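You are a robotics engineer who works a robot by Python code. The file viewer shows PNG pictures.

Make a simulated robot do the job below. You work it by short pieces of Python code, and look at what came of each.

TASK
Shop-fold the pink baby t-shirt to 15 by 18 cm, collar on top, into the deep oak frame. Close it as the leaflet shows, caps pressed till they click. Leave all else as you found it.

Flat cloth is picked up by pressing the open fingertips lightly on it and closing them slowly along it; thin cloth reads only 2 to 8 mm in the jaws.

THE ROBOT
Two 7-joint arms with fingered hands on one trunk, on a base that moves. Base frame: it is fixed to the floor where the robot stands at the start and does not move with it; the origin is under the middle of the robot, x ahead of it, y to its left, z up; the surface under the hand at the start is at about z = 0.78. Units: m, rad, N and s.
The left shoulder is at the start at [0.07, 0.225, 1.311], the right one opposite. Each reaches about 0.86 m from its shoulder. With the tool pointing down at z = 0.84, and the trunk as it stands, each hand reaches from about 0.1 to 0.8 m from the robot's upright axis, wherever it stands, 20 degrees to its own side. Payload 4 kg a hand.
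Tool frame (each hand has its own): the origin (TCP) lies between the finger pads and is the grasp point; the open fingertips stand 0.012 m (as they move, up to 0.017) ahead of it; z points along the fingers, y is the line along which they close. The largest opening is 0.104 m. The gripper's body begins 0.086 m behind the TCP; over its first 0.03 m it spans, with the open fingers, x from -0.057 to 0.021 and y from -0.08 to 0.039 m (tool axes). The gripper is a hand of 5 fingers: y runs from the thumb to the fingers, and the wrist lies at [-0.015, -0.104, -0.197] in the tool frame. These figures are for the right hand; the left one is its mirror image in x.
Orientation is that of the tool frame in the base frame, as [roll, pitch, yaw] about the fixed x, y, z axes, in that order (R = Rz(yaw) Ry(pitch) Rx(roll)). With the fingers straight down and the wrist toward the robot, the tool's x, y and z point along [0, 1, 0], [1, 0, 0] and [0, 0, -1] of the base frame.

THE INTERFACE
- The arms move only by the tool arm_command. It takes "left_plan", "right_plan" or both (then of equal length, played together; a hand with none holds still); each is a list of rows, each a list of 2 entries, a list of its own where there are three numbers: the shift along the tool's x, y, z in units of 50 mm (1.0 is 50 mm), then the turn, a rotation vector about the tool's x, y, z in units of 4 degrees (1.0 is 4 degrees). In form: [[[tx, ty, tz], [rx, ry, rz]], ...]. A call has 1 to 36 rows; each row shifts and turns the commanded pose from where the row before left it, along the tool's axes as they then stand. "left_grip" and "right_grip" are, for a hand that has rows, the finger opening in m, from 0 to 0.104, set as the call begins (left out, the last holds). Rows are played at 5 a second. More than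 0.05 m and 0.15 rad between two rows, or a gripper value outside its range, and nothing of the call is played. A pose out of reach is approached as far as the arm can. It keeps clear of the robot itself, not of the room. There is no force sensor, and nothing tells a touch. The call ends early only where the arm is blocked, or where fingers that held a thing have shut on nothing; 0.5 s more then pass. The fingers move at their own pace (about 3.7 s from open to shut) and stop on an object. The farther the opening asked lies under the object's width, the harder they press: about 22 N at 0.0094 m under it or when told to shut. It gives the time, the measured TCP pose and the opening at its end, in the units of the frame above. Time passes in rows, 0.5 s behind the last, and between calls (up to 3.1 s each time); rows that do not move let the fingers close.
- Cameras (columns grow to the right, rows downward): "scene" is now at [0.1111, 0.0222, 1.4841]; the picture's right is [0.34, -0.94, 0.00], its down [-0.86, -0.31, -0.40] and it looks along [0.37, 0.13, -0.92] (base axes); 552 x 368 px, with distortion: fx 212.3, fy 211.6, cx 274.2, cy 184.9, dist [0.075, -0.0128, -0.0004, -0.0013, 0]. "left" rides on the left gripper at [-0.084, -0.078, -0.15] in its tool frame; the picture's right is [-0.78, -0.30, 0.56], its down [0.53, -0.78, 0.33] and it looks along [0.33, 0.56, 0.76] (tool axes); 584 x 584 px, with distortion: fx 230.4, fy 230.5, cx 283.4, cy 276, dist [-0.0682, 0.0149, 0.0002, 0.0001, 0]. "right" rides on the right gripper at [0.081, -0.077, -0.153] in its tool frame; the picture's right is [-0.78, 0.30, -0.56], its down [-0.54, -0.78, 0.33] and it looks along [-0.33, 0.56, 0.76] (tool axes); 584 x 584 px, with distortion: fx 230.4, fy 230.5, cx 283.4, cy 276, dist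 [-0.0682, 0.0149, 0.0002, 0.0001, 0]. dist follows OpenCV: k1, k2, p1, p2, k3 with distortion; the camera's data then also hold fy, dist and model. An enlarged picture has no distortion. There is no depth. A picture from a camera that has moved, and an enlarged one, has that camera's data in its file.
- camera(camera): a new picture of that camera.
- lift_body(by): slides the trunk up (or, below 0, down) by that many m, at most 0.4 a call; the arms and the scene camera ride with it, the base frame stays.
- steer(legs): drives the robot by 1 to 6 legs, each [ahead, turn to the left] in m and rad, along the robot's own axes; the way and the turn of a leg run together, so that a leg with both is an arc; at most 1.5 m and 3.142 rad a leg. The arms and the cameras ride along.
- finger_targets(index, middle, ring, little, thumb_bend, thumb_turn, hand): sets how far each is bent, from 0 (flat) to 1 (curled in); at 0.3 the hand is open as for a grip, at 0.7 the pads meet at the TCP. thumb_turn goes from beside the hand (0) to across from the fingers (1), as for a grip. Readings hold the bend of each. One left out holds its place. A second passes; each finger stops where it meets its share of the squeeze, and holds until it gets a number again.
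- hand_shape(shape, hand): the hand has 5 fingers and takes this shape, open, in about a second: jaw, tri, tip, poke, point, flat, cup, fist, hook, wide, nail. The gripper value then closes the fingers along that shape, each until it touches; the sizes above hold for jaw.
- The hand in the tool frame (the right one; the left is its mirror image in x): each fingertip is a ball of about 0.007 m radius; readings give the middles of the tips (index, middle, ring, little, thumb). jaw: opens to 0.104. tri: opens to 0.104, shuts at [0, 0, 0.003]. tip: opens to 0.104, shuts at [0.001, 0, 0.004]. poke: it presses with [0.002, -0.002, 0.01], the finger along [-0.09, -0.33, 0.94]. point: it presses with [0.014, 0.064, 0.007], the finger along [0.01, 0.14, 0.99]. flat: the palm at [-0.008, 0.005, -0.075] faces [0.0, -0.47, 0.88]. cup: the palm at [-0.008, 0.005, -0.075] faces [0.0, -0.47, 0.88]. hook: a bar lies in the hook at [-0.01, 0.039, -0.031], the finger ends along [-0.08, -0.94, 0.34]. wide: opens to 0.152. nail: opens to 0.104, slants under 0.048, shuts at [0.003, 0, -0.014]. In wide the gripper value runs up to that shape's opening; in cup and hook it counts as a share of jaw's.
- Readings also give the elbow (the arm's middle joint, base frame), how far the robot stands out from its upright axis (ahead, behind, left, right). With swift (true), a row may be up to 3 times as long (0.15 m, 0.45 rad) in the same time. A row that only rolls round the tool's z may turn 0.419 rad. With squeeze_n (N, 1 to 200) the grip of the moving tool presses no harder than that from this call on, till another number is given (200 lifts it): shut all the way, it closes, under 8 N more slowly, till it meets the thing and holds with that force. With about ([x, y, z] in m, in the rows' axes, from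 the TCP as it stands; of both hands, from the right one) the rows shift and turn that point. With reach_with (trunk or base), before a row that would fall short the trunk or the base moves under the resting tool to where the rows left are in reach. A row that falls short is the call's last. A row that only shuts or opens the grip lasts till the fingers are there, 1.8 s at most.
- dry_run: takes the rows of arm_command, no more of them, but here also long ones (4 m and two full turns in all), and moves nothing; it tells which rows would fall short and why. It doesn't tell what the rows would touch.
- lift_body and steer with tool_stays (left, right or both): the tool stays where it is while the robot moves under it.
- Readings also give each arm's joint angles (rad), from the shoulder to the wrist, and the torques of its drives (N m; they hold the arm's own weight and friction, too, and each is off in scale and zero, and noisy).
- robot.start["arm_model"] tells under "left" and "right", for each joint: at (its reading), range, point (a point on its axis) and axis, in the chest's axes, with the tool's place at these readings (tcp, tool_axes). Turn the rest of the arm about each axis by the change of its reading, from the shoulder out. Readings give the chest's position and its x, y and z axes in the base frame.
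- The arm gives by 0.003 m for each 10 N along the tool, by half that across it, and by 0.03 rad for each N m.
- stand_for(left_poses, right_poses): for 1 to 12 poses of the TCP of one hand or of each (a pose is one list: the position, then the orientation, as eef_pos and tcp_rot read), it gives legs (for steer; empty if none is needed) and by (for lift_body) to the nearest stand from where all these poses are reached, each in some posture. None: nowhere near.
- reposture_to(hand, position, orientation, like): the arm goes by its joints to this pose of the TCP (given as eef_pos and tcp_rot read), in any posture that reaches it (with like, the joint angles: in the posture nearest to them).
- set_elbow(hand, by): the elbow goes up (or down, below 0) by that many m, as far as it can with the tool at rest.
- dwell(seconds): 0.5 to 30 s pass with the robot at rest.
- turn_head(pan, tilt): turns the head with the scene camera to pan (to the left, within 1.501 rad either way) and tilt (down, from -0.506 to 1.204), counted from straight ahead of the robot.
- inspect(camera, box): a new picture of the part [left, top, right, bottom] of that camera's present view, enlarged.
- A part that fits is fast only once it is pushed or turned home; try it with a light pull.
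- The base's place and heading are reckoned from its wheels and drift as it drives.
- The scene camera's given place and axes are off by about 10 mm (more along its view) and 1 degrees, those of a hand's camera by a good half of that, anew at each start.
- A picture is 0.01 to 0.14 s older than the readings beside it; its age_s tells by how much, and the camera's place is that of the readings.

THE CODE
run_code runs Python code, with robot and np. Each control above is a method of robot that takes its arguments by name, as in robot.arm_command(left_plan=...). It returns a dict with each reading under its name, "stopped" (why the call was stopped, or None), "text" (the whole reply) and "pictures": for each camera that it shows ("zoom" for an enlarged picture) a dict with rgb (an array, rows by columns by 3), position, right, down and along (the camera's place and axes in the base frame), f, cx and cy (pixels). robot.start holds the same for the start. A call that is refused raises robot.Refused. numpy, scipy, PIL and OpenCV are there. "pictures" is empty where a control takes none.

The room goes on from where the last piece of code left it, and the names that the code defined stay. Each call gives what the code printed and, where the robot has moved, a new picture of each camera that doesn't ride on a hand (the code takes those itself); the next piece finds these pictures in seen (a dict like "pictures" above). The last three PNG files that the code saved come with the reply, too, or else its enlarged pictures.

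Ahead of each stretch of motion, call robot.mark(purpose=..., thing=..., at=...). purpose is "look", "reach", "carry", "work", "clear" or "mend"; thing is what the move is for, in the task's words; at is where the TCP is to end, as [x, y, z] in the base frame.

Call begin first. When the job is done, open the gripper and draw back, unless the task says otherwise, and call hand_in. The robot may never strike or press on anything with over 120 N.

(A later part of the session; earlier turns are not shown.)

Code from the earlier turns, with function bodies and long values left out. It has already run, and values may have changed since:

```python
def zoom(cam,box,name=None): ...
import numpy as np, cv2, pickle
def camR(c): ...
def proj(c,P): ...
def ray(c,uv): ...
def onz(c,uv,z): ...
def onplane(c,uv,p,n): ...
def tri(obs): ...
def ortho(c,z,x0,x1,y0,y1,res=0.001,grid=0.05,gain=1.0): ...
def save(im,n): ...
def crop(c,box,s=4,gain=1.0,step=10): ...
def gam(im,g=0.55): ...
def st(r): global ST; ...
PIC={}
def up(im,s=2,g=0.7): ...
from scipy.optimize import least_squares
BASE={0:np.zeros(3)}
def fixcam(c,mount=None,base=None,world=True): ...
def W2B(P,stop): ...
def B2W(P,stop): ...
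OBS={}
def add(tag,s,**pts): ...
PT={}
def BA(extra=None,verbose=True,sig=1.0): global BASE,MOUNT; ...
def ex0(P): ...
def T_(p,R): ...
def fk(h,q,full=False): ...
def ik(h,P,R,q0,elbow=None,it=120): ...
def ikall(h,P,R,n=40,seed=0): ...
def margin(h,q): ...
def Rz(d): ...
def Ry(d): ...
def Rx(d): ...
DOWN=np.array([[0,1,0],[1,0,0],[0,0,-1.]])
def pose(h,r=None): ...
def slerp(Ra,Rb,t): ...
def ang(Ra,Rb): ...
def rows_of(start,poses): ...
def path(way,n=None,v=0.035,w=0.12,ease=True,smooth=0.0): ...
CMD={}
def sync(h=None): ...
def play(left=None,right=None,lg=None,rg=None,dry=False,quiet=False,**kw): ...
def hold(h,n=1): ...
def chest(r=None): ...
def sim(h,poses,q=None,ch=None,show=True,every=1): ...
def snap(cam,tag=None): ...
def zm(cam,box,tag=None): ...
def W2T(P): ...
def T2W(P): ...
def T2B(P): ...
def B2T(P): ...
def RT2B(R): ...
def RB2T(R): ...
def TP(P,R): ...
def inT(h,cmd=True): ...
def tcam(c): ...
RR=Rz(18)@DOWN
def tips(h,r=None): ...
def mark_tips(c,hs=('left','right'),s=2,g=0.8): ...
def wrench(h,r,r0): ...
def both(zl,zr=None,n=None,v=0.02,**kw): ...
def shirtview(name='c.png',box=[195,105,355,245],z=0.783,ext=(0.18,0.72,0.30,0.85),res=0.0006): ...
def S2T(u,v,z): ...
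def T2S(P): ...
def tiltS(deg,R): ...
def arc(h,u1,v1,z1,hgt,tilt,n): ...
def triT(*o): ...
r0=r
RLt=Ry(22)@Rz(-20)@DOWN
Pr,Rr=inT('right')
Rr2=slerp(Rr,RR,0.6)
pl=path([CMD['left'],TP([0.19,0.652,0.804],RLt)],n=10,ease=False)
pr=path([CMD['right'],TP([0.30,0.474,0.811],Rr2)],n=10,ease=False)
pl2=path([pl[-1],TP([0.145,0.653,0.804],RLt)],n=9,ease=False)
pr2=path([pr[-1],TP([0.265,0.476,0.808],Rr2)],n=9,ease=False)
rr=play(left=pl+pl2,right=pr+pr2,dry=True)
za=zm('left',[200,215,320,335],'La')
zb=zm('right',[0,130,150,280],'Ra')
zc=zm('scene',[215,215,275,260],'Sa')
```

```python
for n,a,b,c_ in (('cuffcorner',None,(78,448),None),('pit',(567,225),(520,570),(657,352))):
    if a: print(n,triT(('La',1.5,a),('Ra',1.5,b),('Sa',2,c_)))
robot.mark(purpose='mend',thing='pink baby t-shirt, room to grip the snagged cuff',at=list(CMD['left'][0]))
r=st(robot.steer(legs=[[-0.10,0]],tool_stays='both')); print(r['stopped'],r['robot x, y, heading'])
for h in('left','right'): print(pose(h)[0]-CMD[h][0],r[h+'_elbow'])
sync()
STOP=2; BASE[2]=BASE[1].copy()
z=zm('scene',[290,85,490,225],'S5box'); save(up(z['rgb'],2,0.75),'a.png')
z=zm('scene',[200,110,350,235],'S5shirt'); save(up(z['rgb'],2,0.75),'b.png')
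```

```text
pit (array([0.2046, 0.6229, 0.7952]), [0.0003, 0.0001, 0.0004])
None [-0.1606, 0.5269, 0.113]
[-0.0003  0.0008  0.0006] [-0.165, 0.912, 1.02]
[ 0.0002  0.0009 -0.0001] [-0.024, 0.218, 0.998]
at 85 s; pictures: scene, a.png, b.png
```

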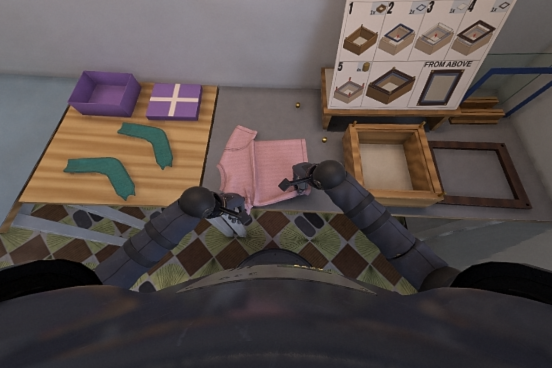

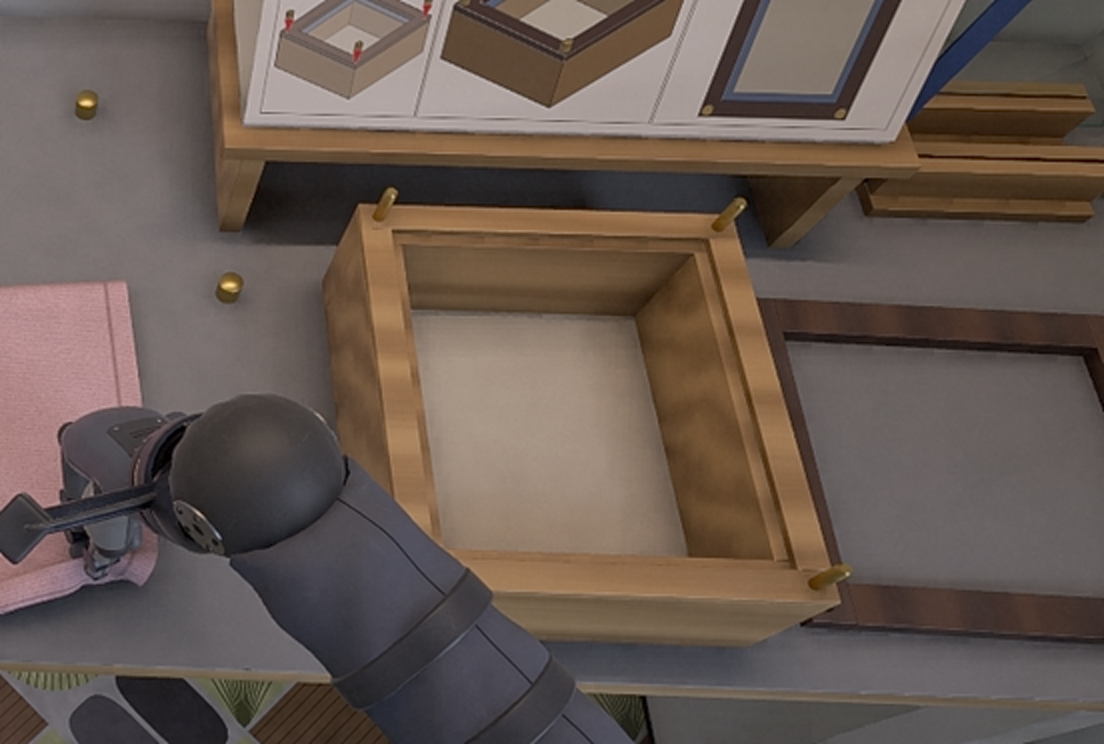

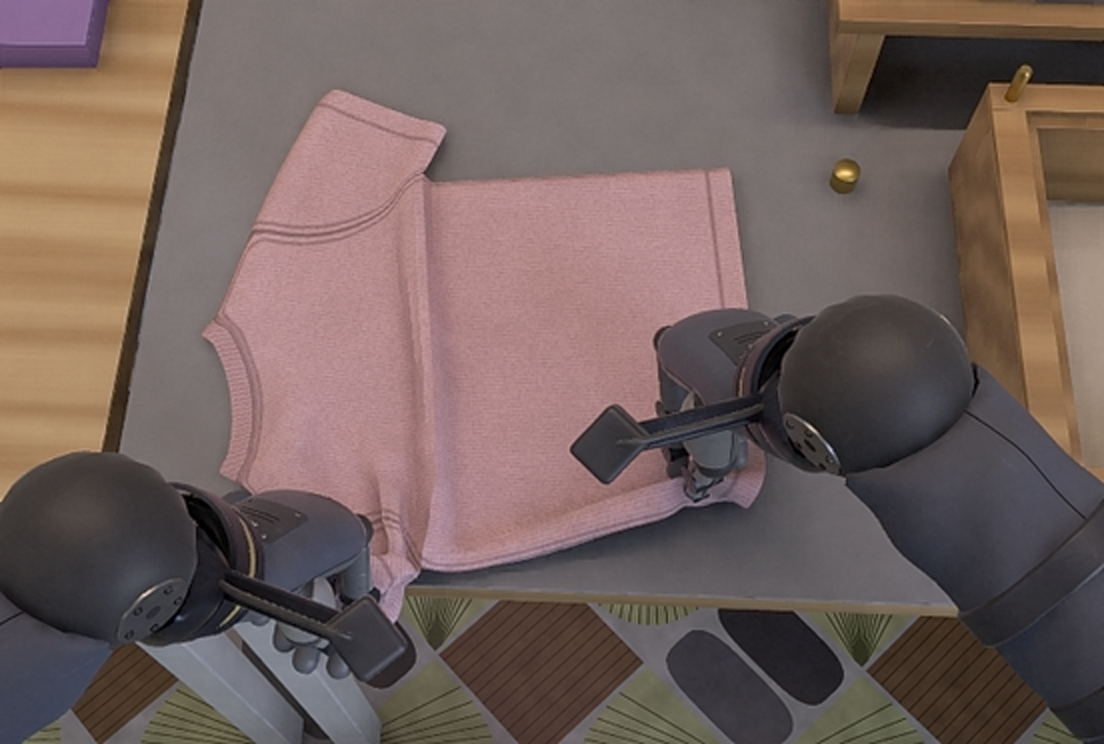

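```python
add('S5box',2,pinFL=(392,191),pinFR=(741,202),pinNR=(845,570),boxFL=(359,204),boxNR=(841,601),rebFR=(708,237),inFR=(694,253),floorFR=(636,316),rebNR=(796,570),rebFL=(392,230),capB=(230,283),capC=(86,100),leafBL=(242,125),leafBR=(894,142),gridB1=(415,116),gridB2=(651,122))
def fitbase(stop):
    o=[(t,k,uv) for (t,k),uv in OBS.items() if PIC[t].get('stop',0)==stop and k in PT]
    def f(b):
        B=dict(BASE); B[stop]=b
        return np.concatenate([proj(fixcam(PIC[t],None,B),PT[k])-uv for t,k,uv in o])
    s=least_squares(f,BASE[stop],loss='soft_l1',x_scale=0.01); BASE[stop]=s.x; print('base',s.x,'rms',np.sqrt((s.fun**2).mean()))
fitbase(2)
RLs=Rz(-10)@Ry(-48)@DOWN
robot.mark(purpose='mend',thing='pink baby t-shirt, grip the overhanging cuff',at=list(T2B([0.182,0.655,0.787])))
pl=path([CMD['left'],TP([0.135,0.665,0.815],slerp(RLt,RLs,0.4)),TP([0.148,0.66,0.812],RLs)],smooth=0.01)
sim('left',pl,every=4)
rr=play(left=pl,dry=True)
if 'every row' in rr['text']:
    r=play(left=pl,lg=0.05)
    za=zm('left',[210,210,390,390],'La'); save(up(za['rgb'],1.5,0.7),'a.png')
    zb=zm('right',[0,130,150,280],'Ra'); save(up(zb['rgb'],1.5,0.7),'b.png')
    zc=zm('scene',[215,180,275,225],'Sa'); save(up(zc['rgb'],2,0.7),'c.png')
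```

```text
base [-0.0104 -0.0029 -0.0083] rms 0.5135676722468231
0 e0.000 [-0.19  0.53 -0.62  2.12  0.27 -1.28  0.44] elb [-0.175  0.914  1.023] wr [0.076 0.73  1.021]
4 e0.000 [-0.56  0.54 -0.56  2.2  -0.26 -0.77  0.61] elb [-0.273  0.905  1.057] wr [-0.024  0.727  1.   ]
8 e0.000 [-0.87  0.04 -0.18  1.99 -0.92  0.07  0.78] elb [-0.357  0.746  1.084] wr [-0.088  0.718  0.931]
12 e0.000 [-0.83 -0.31  0.12  1.72 -0.81  0.72  0.48] elb [-0.323  0.639  1.083] wr [-0.111  0.708  0.866]
every row is in reach
left fingertips at the last pose, as now bent (base frame): [[0.103, 0.666, 0.811], [0.102, 0.684, 0.81], [0.109, 0.7, 0.814], [0.103, 0.715, 0.824], [0.111, 0.673, 0.824]]
left at [0.1024 0.6732 0.8121] err [-0.7555  0.1975  0.1   ] rot [ 0.1  -0.12 -0.19] grip 0.0492
at 89 s; pictures: scene, a.png, b.png, c.png
```

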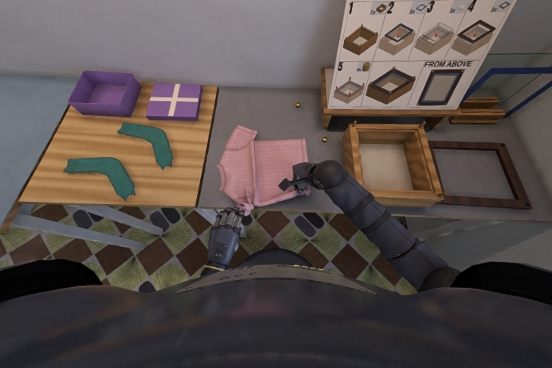

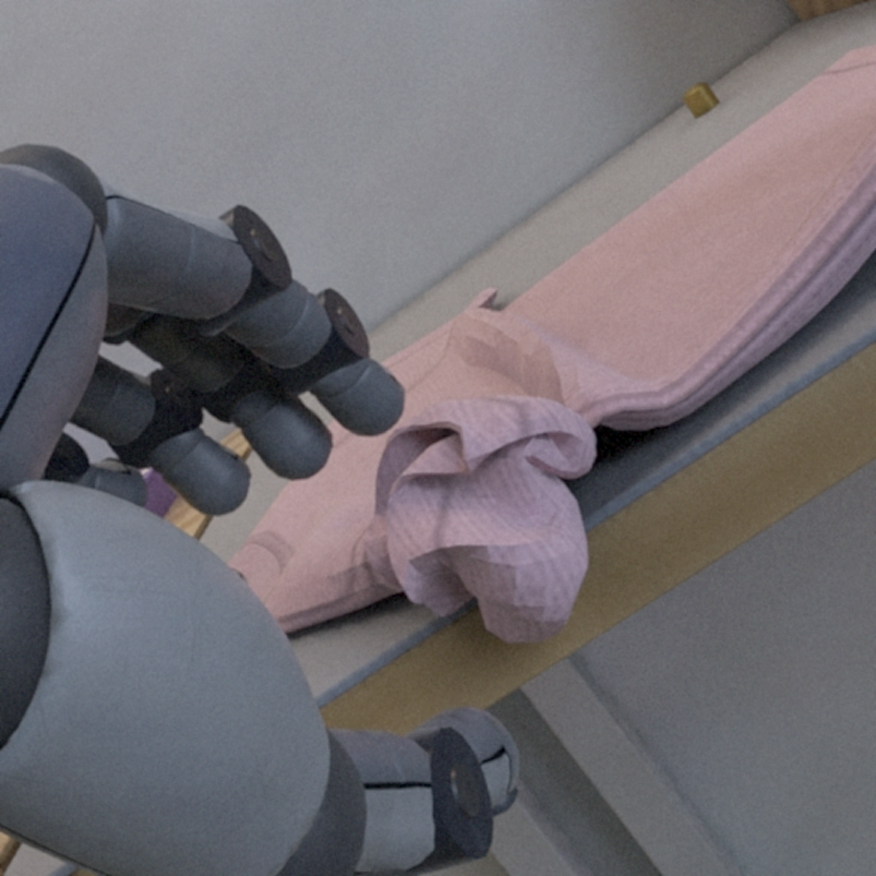

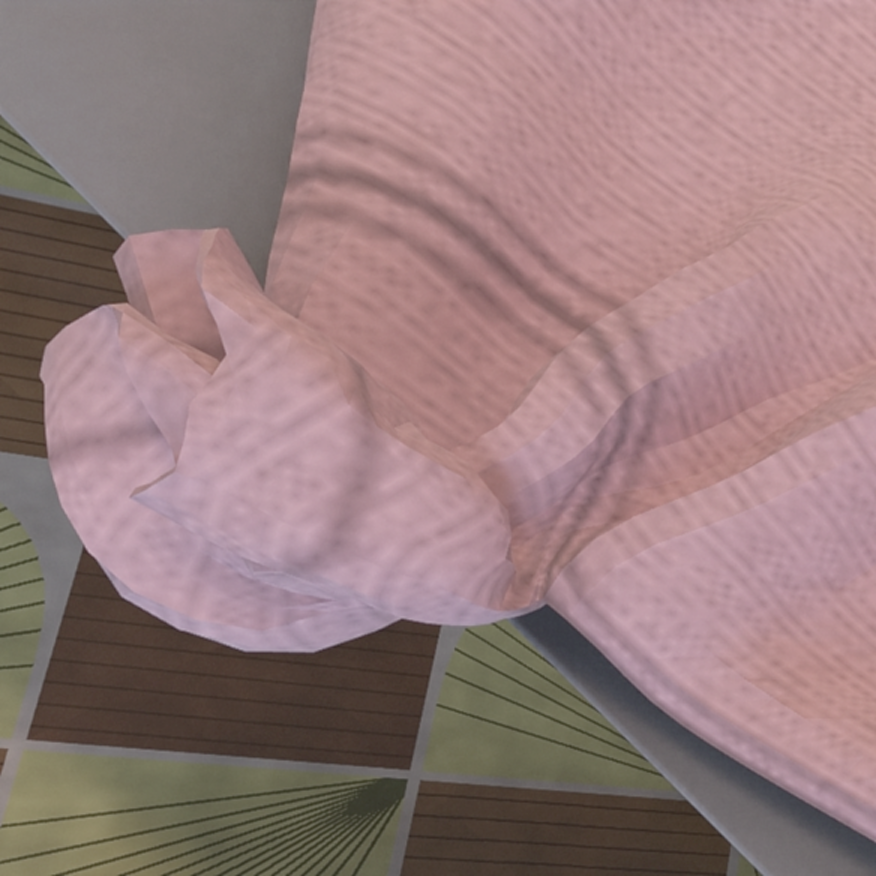

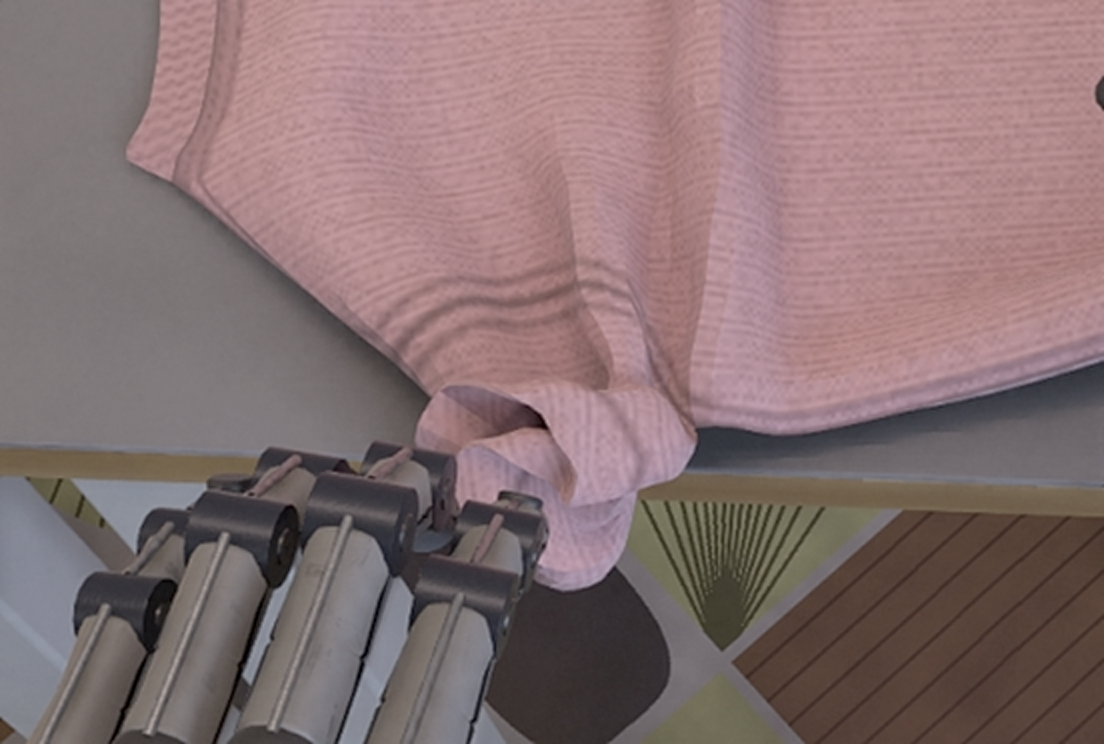

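```python
print(triT(('La',1.5,(467,470)),('Ra',1.5,(133,496)),('Sa',2,(572,503))))
print(triT(('La',1.5,(412,557)),('Ra',1.5,(45,350))))
print(triT(('La',1.5,(530,642)),('Sa',2,(590,560))))
r=play(left=path([CMD['left'],TP([0.181,0.649,0.788],RLs)],n=4))
za=zm('left',[210,230,390,410],'La'); save(up(za['rgb'],1.5,0.7),'a.png')
r=play(left=hold('left',10),lg=0.0); r0=r; print(r['left_fingertips'])
za=zm('left',[210,230,390,410],'La'); save(up(za['rgb'],1.5,0.7),'b.png')
zb=zm('right',[0,130,150,280],'Ra'); save(up(zb['rgb'],1.5,0.7),'c.png')
```

```text
(array([0.183 , 0.6426, 0.8079]), [0.0012, 0.0002, 0.0012])
(array([0.1864, 0.6652, 0.7993]), [0.0012, 0.0012])
(array([0.181 , 0.6481, 0.7724]), [0.006, 0.006])
left at [0.1372 0.6642 0.7882] err [ 0.2464 -0.5752  0.2   ] rot [ 0.06  0.   -0.07] grip 0.0492
left at [0.1368 0.6646 0.789 ] err [-0.1536 -0.1752  1.    ] rot [ 0.1  -0.12 -0.01] grip 0.0
[[-0.0081, 0.0035, 0.0051], [0.0101, 0.0065, 0.0051], [0.0285, -0.0008, 0.0007], [0.0432, 0.0023, -0.0119], [-0.0001, -0.0042, 0.003]]
at 95 s; pictures: scene, a.png, b.png, c.png
```

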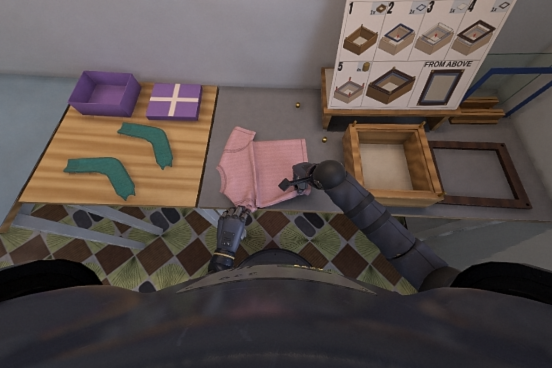

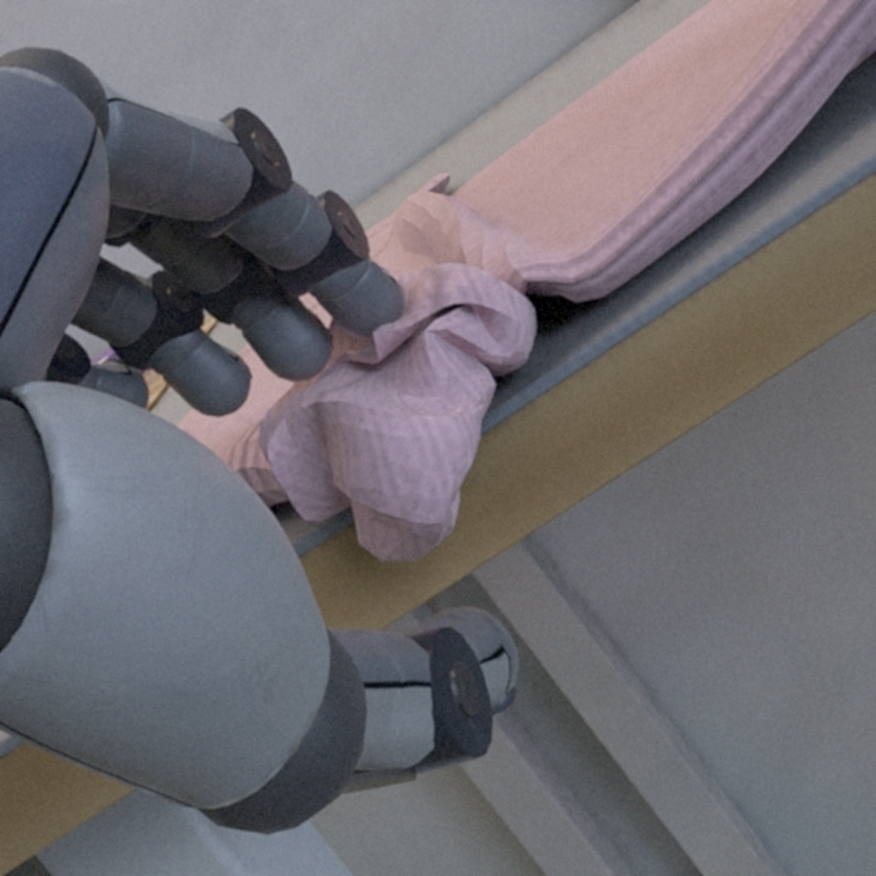

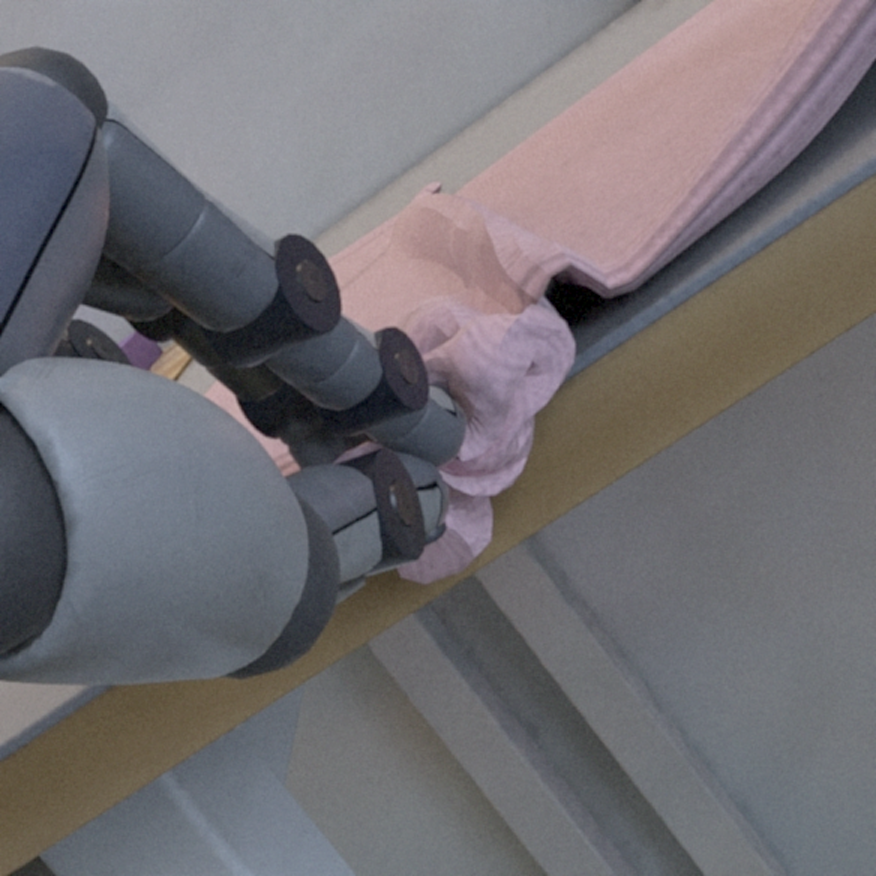

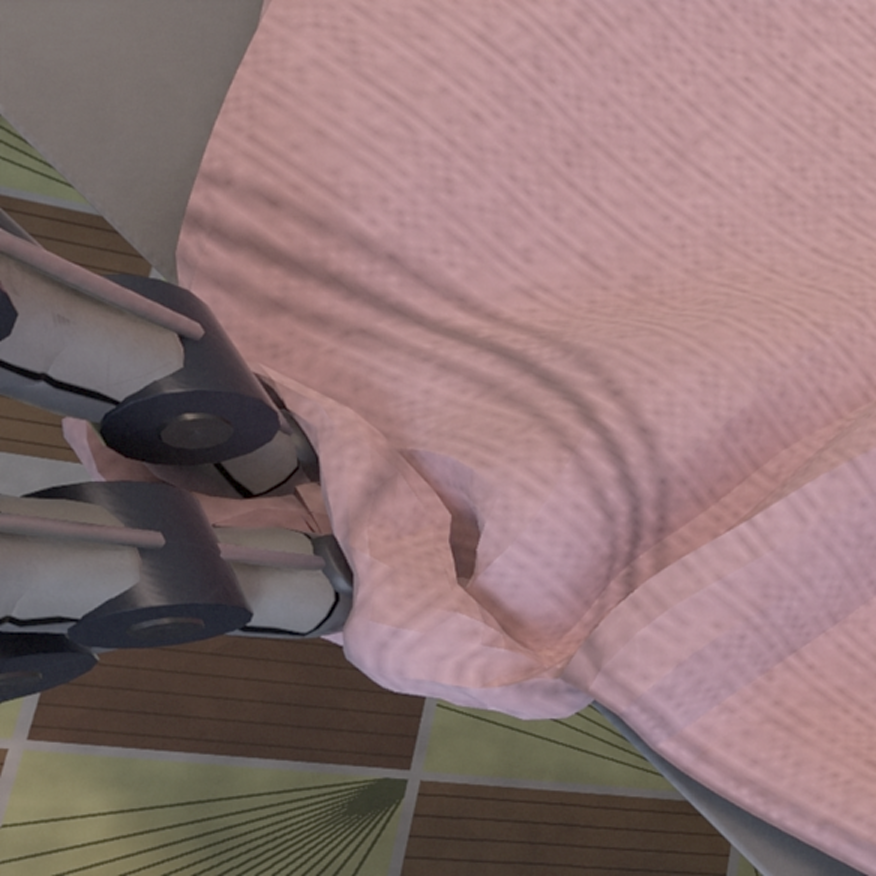

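```python
for X in (0.168,0.155):
    r=play(left=path([CMD['left'],TP([X,0.651,0.79],RLs)],n=3,ease=False)); F=wrench('left',r,r0); print(X,F,r['left_fingertips'][0],r['left_fingertips'][4])
    za=zm('left',[210,210,390,390],'La'); save(up(za['rgb'],1.5,0.7),'a.png' if X>0.16 else 'b.png')
zb=zm('right',[0,130,150,280],'Ra'); save(up(zb['rgb'],1.5,0.7),'c.png')
```

```text
left at [0.1272 0.6659 0.7904] err [3.3674 0.209  0.4   ] rot [ 0.09 -0.23 -0.13] grip 0.0
0.168 [ 7.7709 -2.2482 -3.0858] [-0.0081, 0.0035, 0.0051] [0.0013, -0.005, 0.003]
left at [0.1146 0.6648 0.7898] err [ 3.7227  0.1864 -0.2   ] rot [ 0.15 -0.23 -0.01] grip 0.0
0.155 [ 9.0118 -1.7385 -3.5598] [-0.007, 0.0041, 0.0048] [0.0027, -0.0029, 0.0022]
at 97 s; pictures: scene, a.png, b.png, c.png
```

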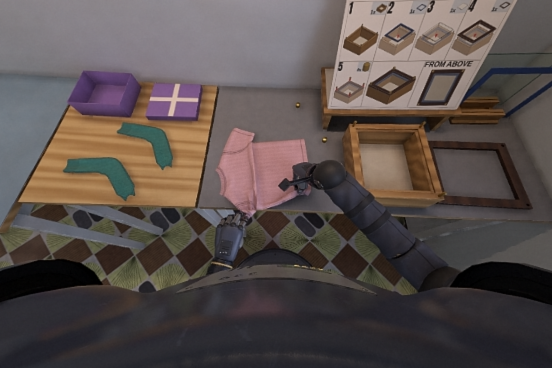

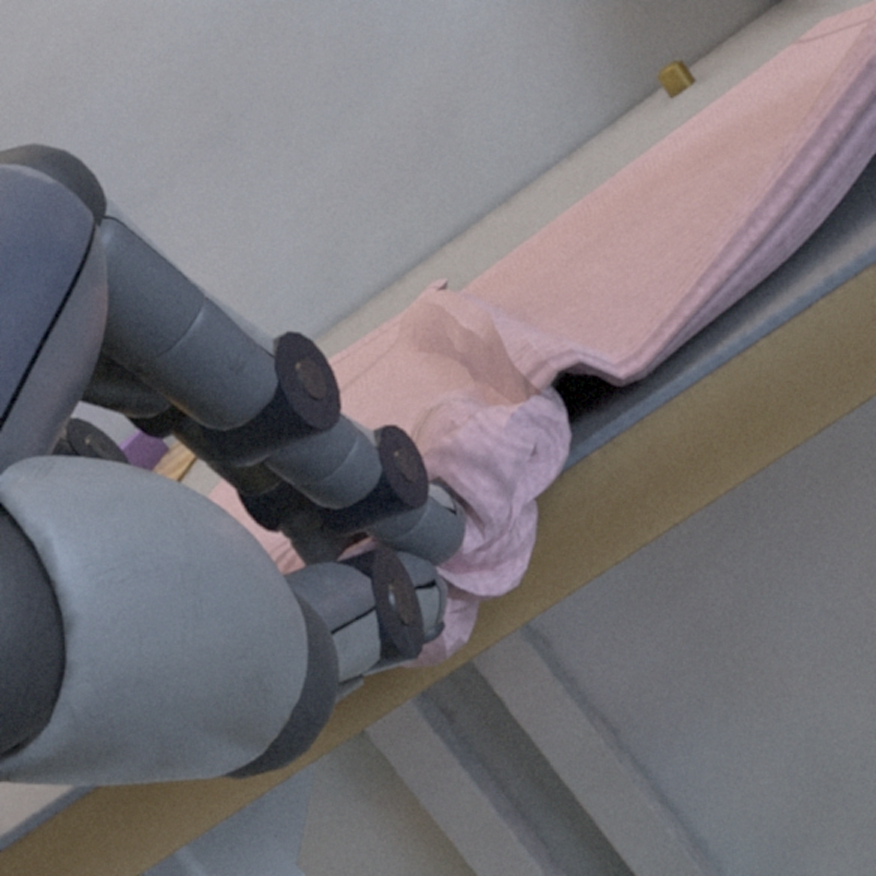

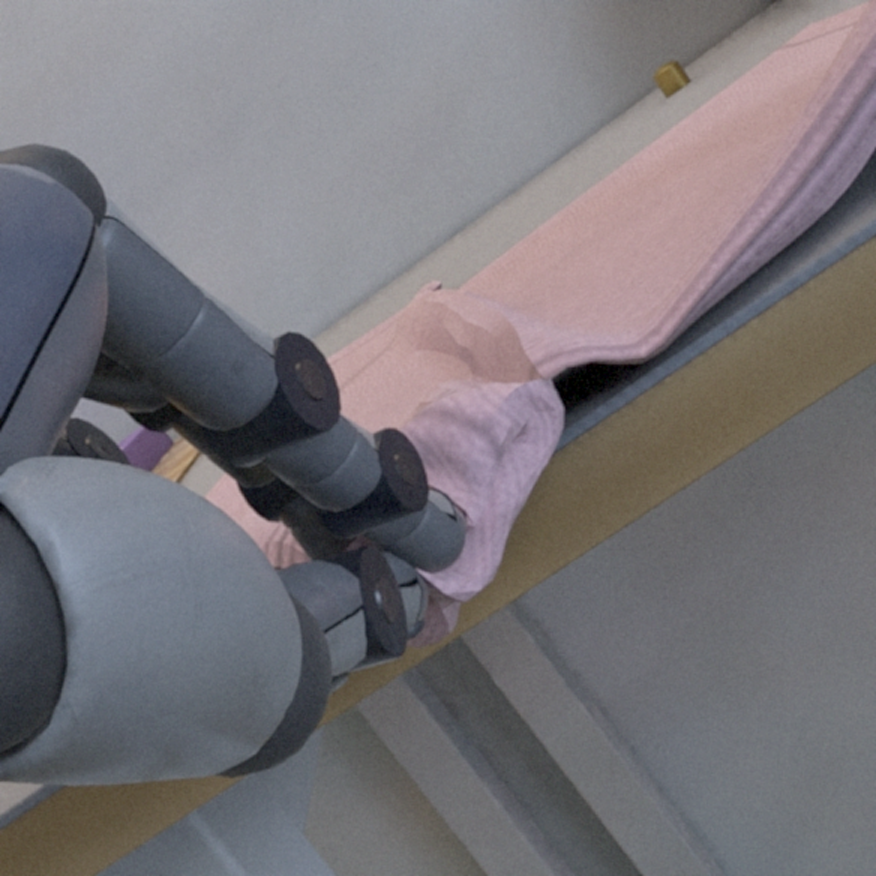

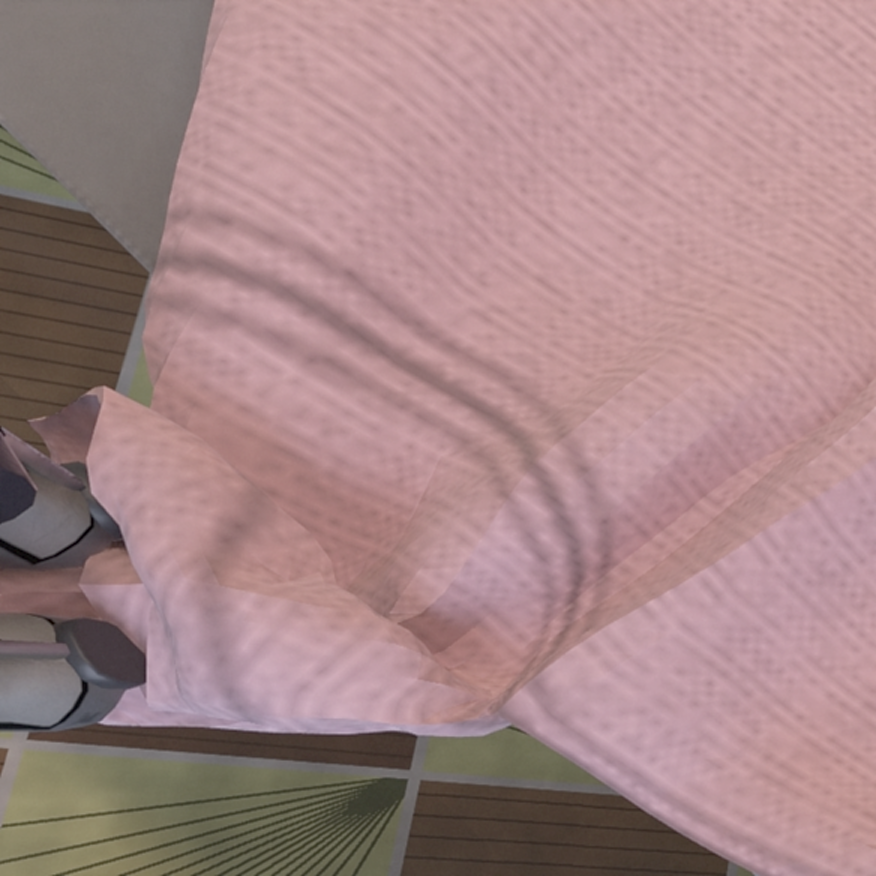

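```python
for X in (0.145,0.135):
    r=play(left=path([CMD['left'],TP([X,0.651,0.79],RLs)],n=2,ease=False)); F=wrench('left',r,r0); print(X,F,r['left_fingertips'][0],r['left_fingertips'][4])
    za=zm('left',[210,210,390,390],'La'); save(up(za['rgb'],1.5,0.7),'a.png' if X>0.14 else 'b.png')
    if F[0]<4: break
zb=zm('right',[0,130,150,280],'Ra'); save(up(zb['rgb'],1.5,0.7),'c.png')
```

```text
left at [0.1081 0.6656 0.7898] err [ 7.1883  1.8151 -0.2   ] rot [ 0.15 -0.29  0.04] grip 0.0
0.145 [14.7183 -0.526  -4.72  ] [-0.0066, 0.002, 0.0044] [0.0039, -0.0039, 0.0015]
left at [0.0999 0.6651 0.7895] err [ 8.9539  2.1439 -0.5   ] rot [ 0.26 -0.3   0.16] grip 0.0
0.135 [16.8428 -0.335  -5.2719] [-0.0066, 0.002, 0.0044] [0.004, -0.0007, 0.0019]
at 99 s; pictures: scene, a.png, b.png, c.png
```

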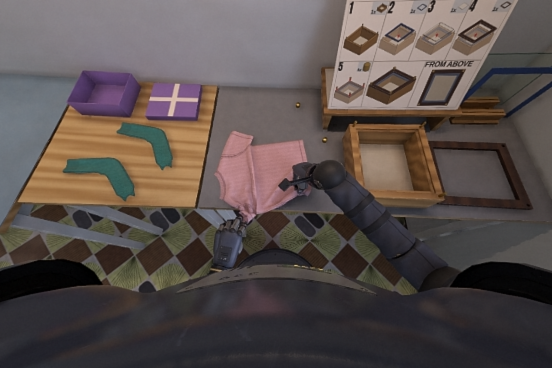

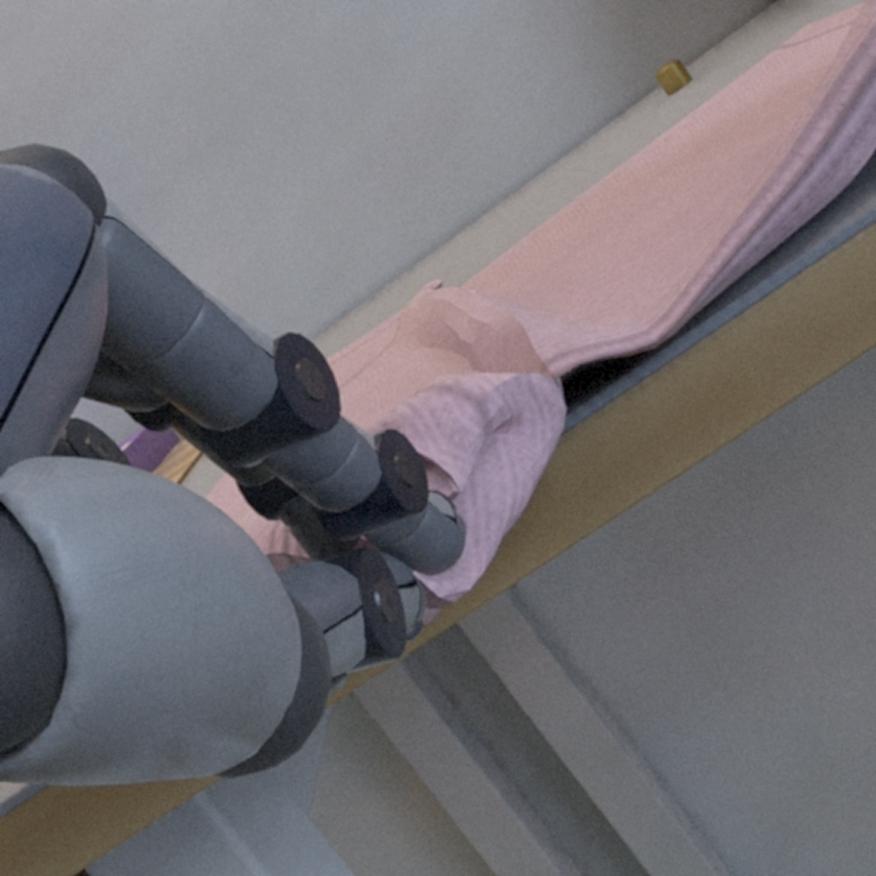

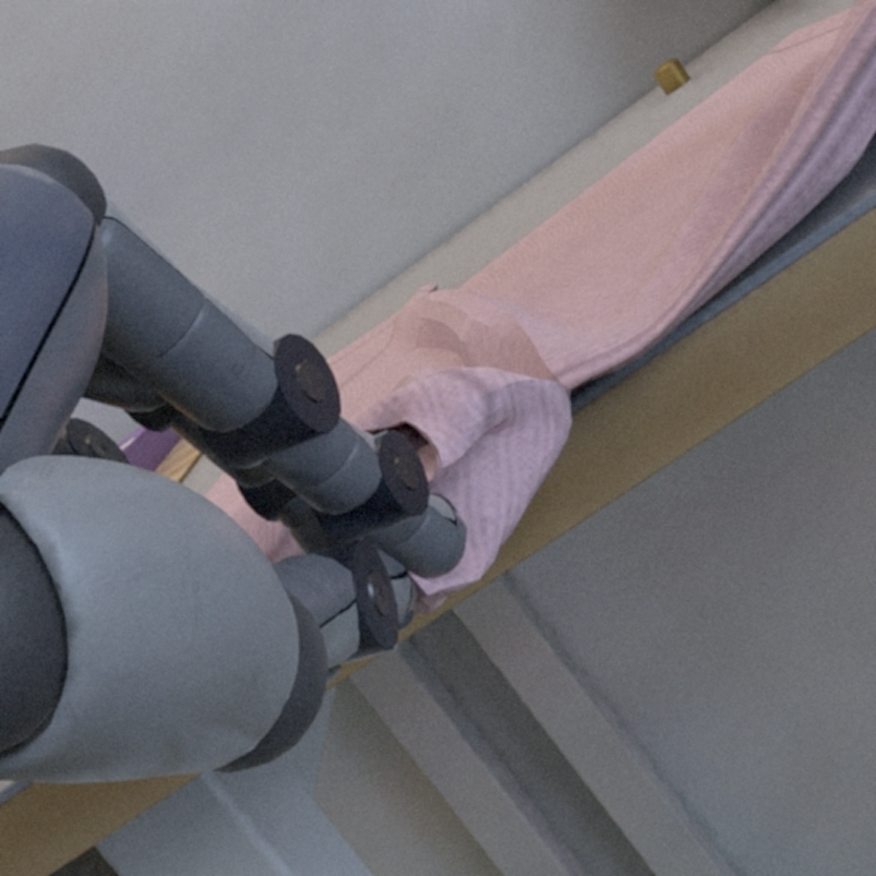

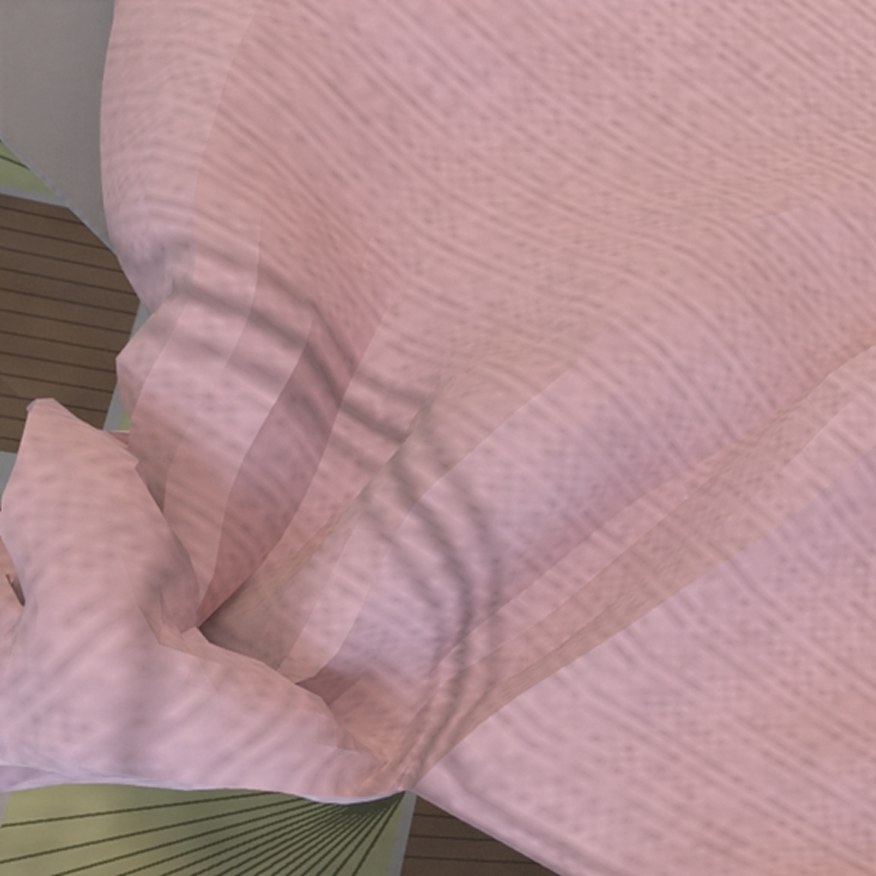

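```python
for X in (0.125,0.115,0.105):
    r=play(left=path([CMD['left'],TP([X,0.651,0.79],RLs)],n=2,ease=False)); F=wrench('left',r,r0); print(X,F,r['left_fingertips'][0],r['left_fingertips'][4])
    if F[0]<6 or F[0]>27: break
za=zm('left',[190,190,410,410],'La'); save(up(za['rgb'],1.5,0.7),'a.png')
zb=zm('right',[0,130,200,330],'Ra'); save(up(zb['rgb'],1.5,0.7),'b.png')
c=shirtview(box=[195,110,355,250],ext=(0.07,0.61,0.30,0.85))
```

```text
left at [0.0813 0.6617 0.7902] err [ 0.3195 -0.4274  0.2   ] rot [ 0.06  0.   -0.07] grip 0.0
0.125 [ 2.0266 -0.8368 -2.9521] [-0.0073, -0.0009, 0.0033] [0.005, 0.0014, 0.0005]
at 101 s; pictures: scene, a.png, b.png, c.png
```

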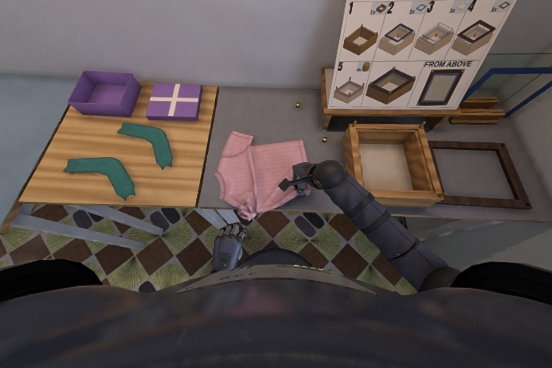

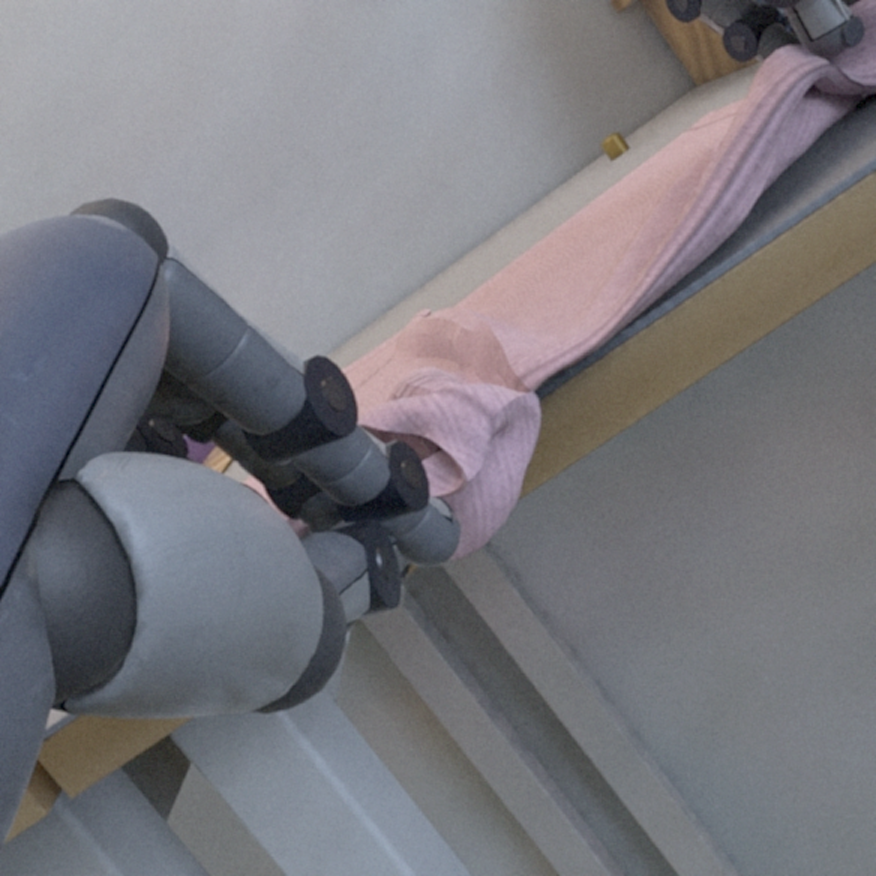

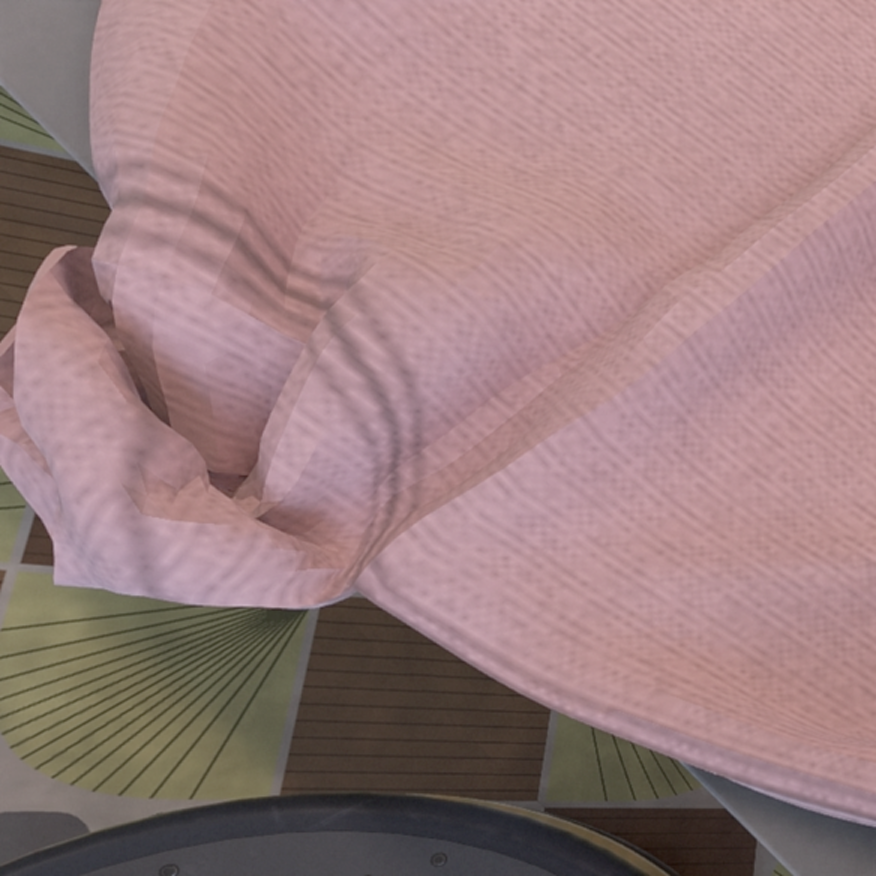

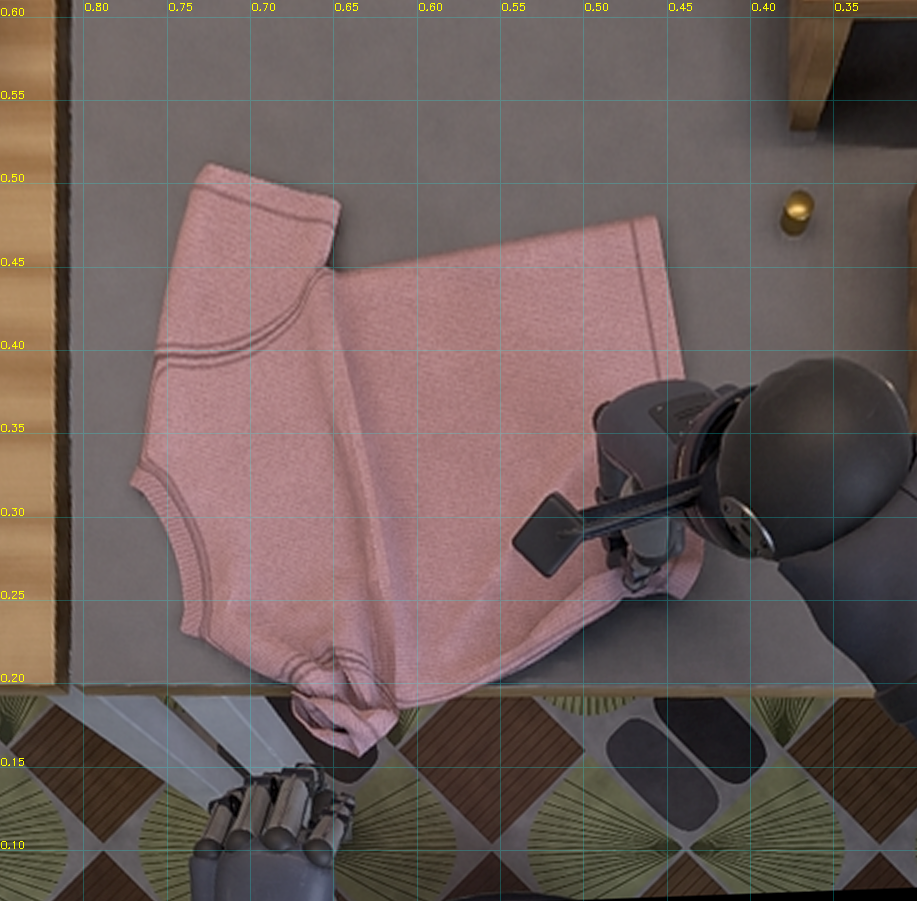

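```python
robot.mark(purpose='look',thing='pink baby t-shirt, the snag under the sleeve',at=list(T2B([0.135,0.70,0.735])))
pl=path([CMD['left'],TP([0.135,0.70,0.735],RLs)])
rr=play(left=pl,dry=True)
r=play(left=pl,lg=0.04)
c=snap('left'); save(up(c['rgb'],1.5,0.6),'b.png')
uv=proj(tcam(c),[0.195,0.655,0.78]); print(uv,B2T(c['position']))
za=zm('left',[int(uv[0]-60),int(uv[1]-60),int(uv[0]+60),int(uv[1]+60)],'La'); save(up(za['rgb'],2,0.6),'a.png')
```

```text
every row is in reach
left fingertips at the last pose, as now bent (base frame): [[0.088, 0.704, 0.732], [0.099, 0.722, 0.737], [0.092, 0.739, 0.737], [0.087, 0.754, 0.748], [0.089, 0.715, 0.736]]
left at [0.0873 0.7113 0.7359] err [ 0.4147 -0.4876  0.9   ] rot [ 0.05 -0.11 -0.07] grip 0.0412
[300.7669 246.4373] [-0.0408  0.6459  0.778 ]
at 102 s; pictures: scene, b.png, a.png
```

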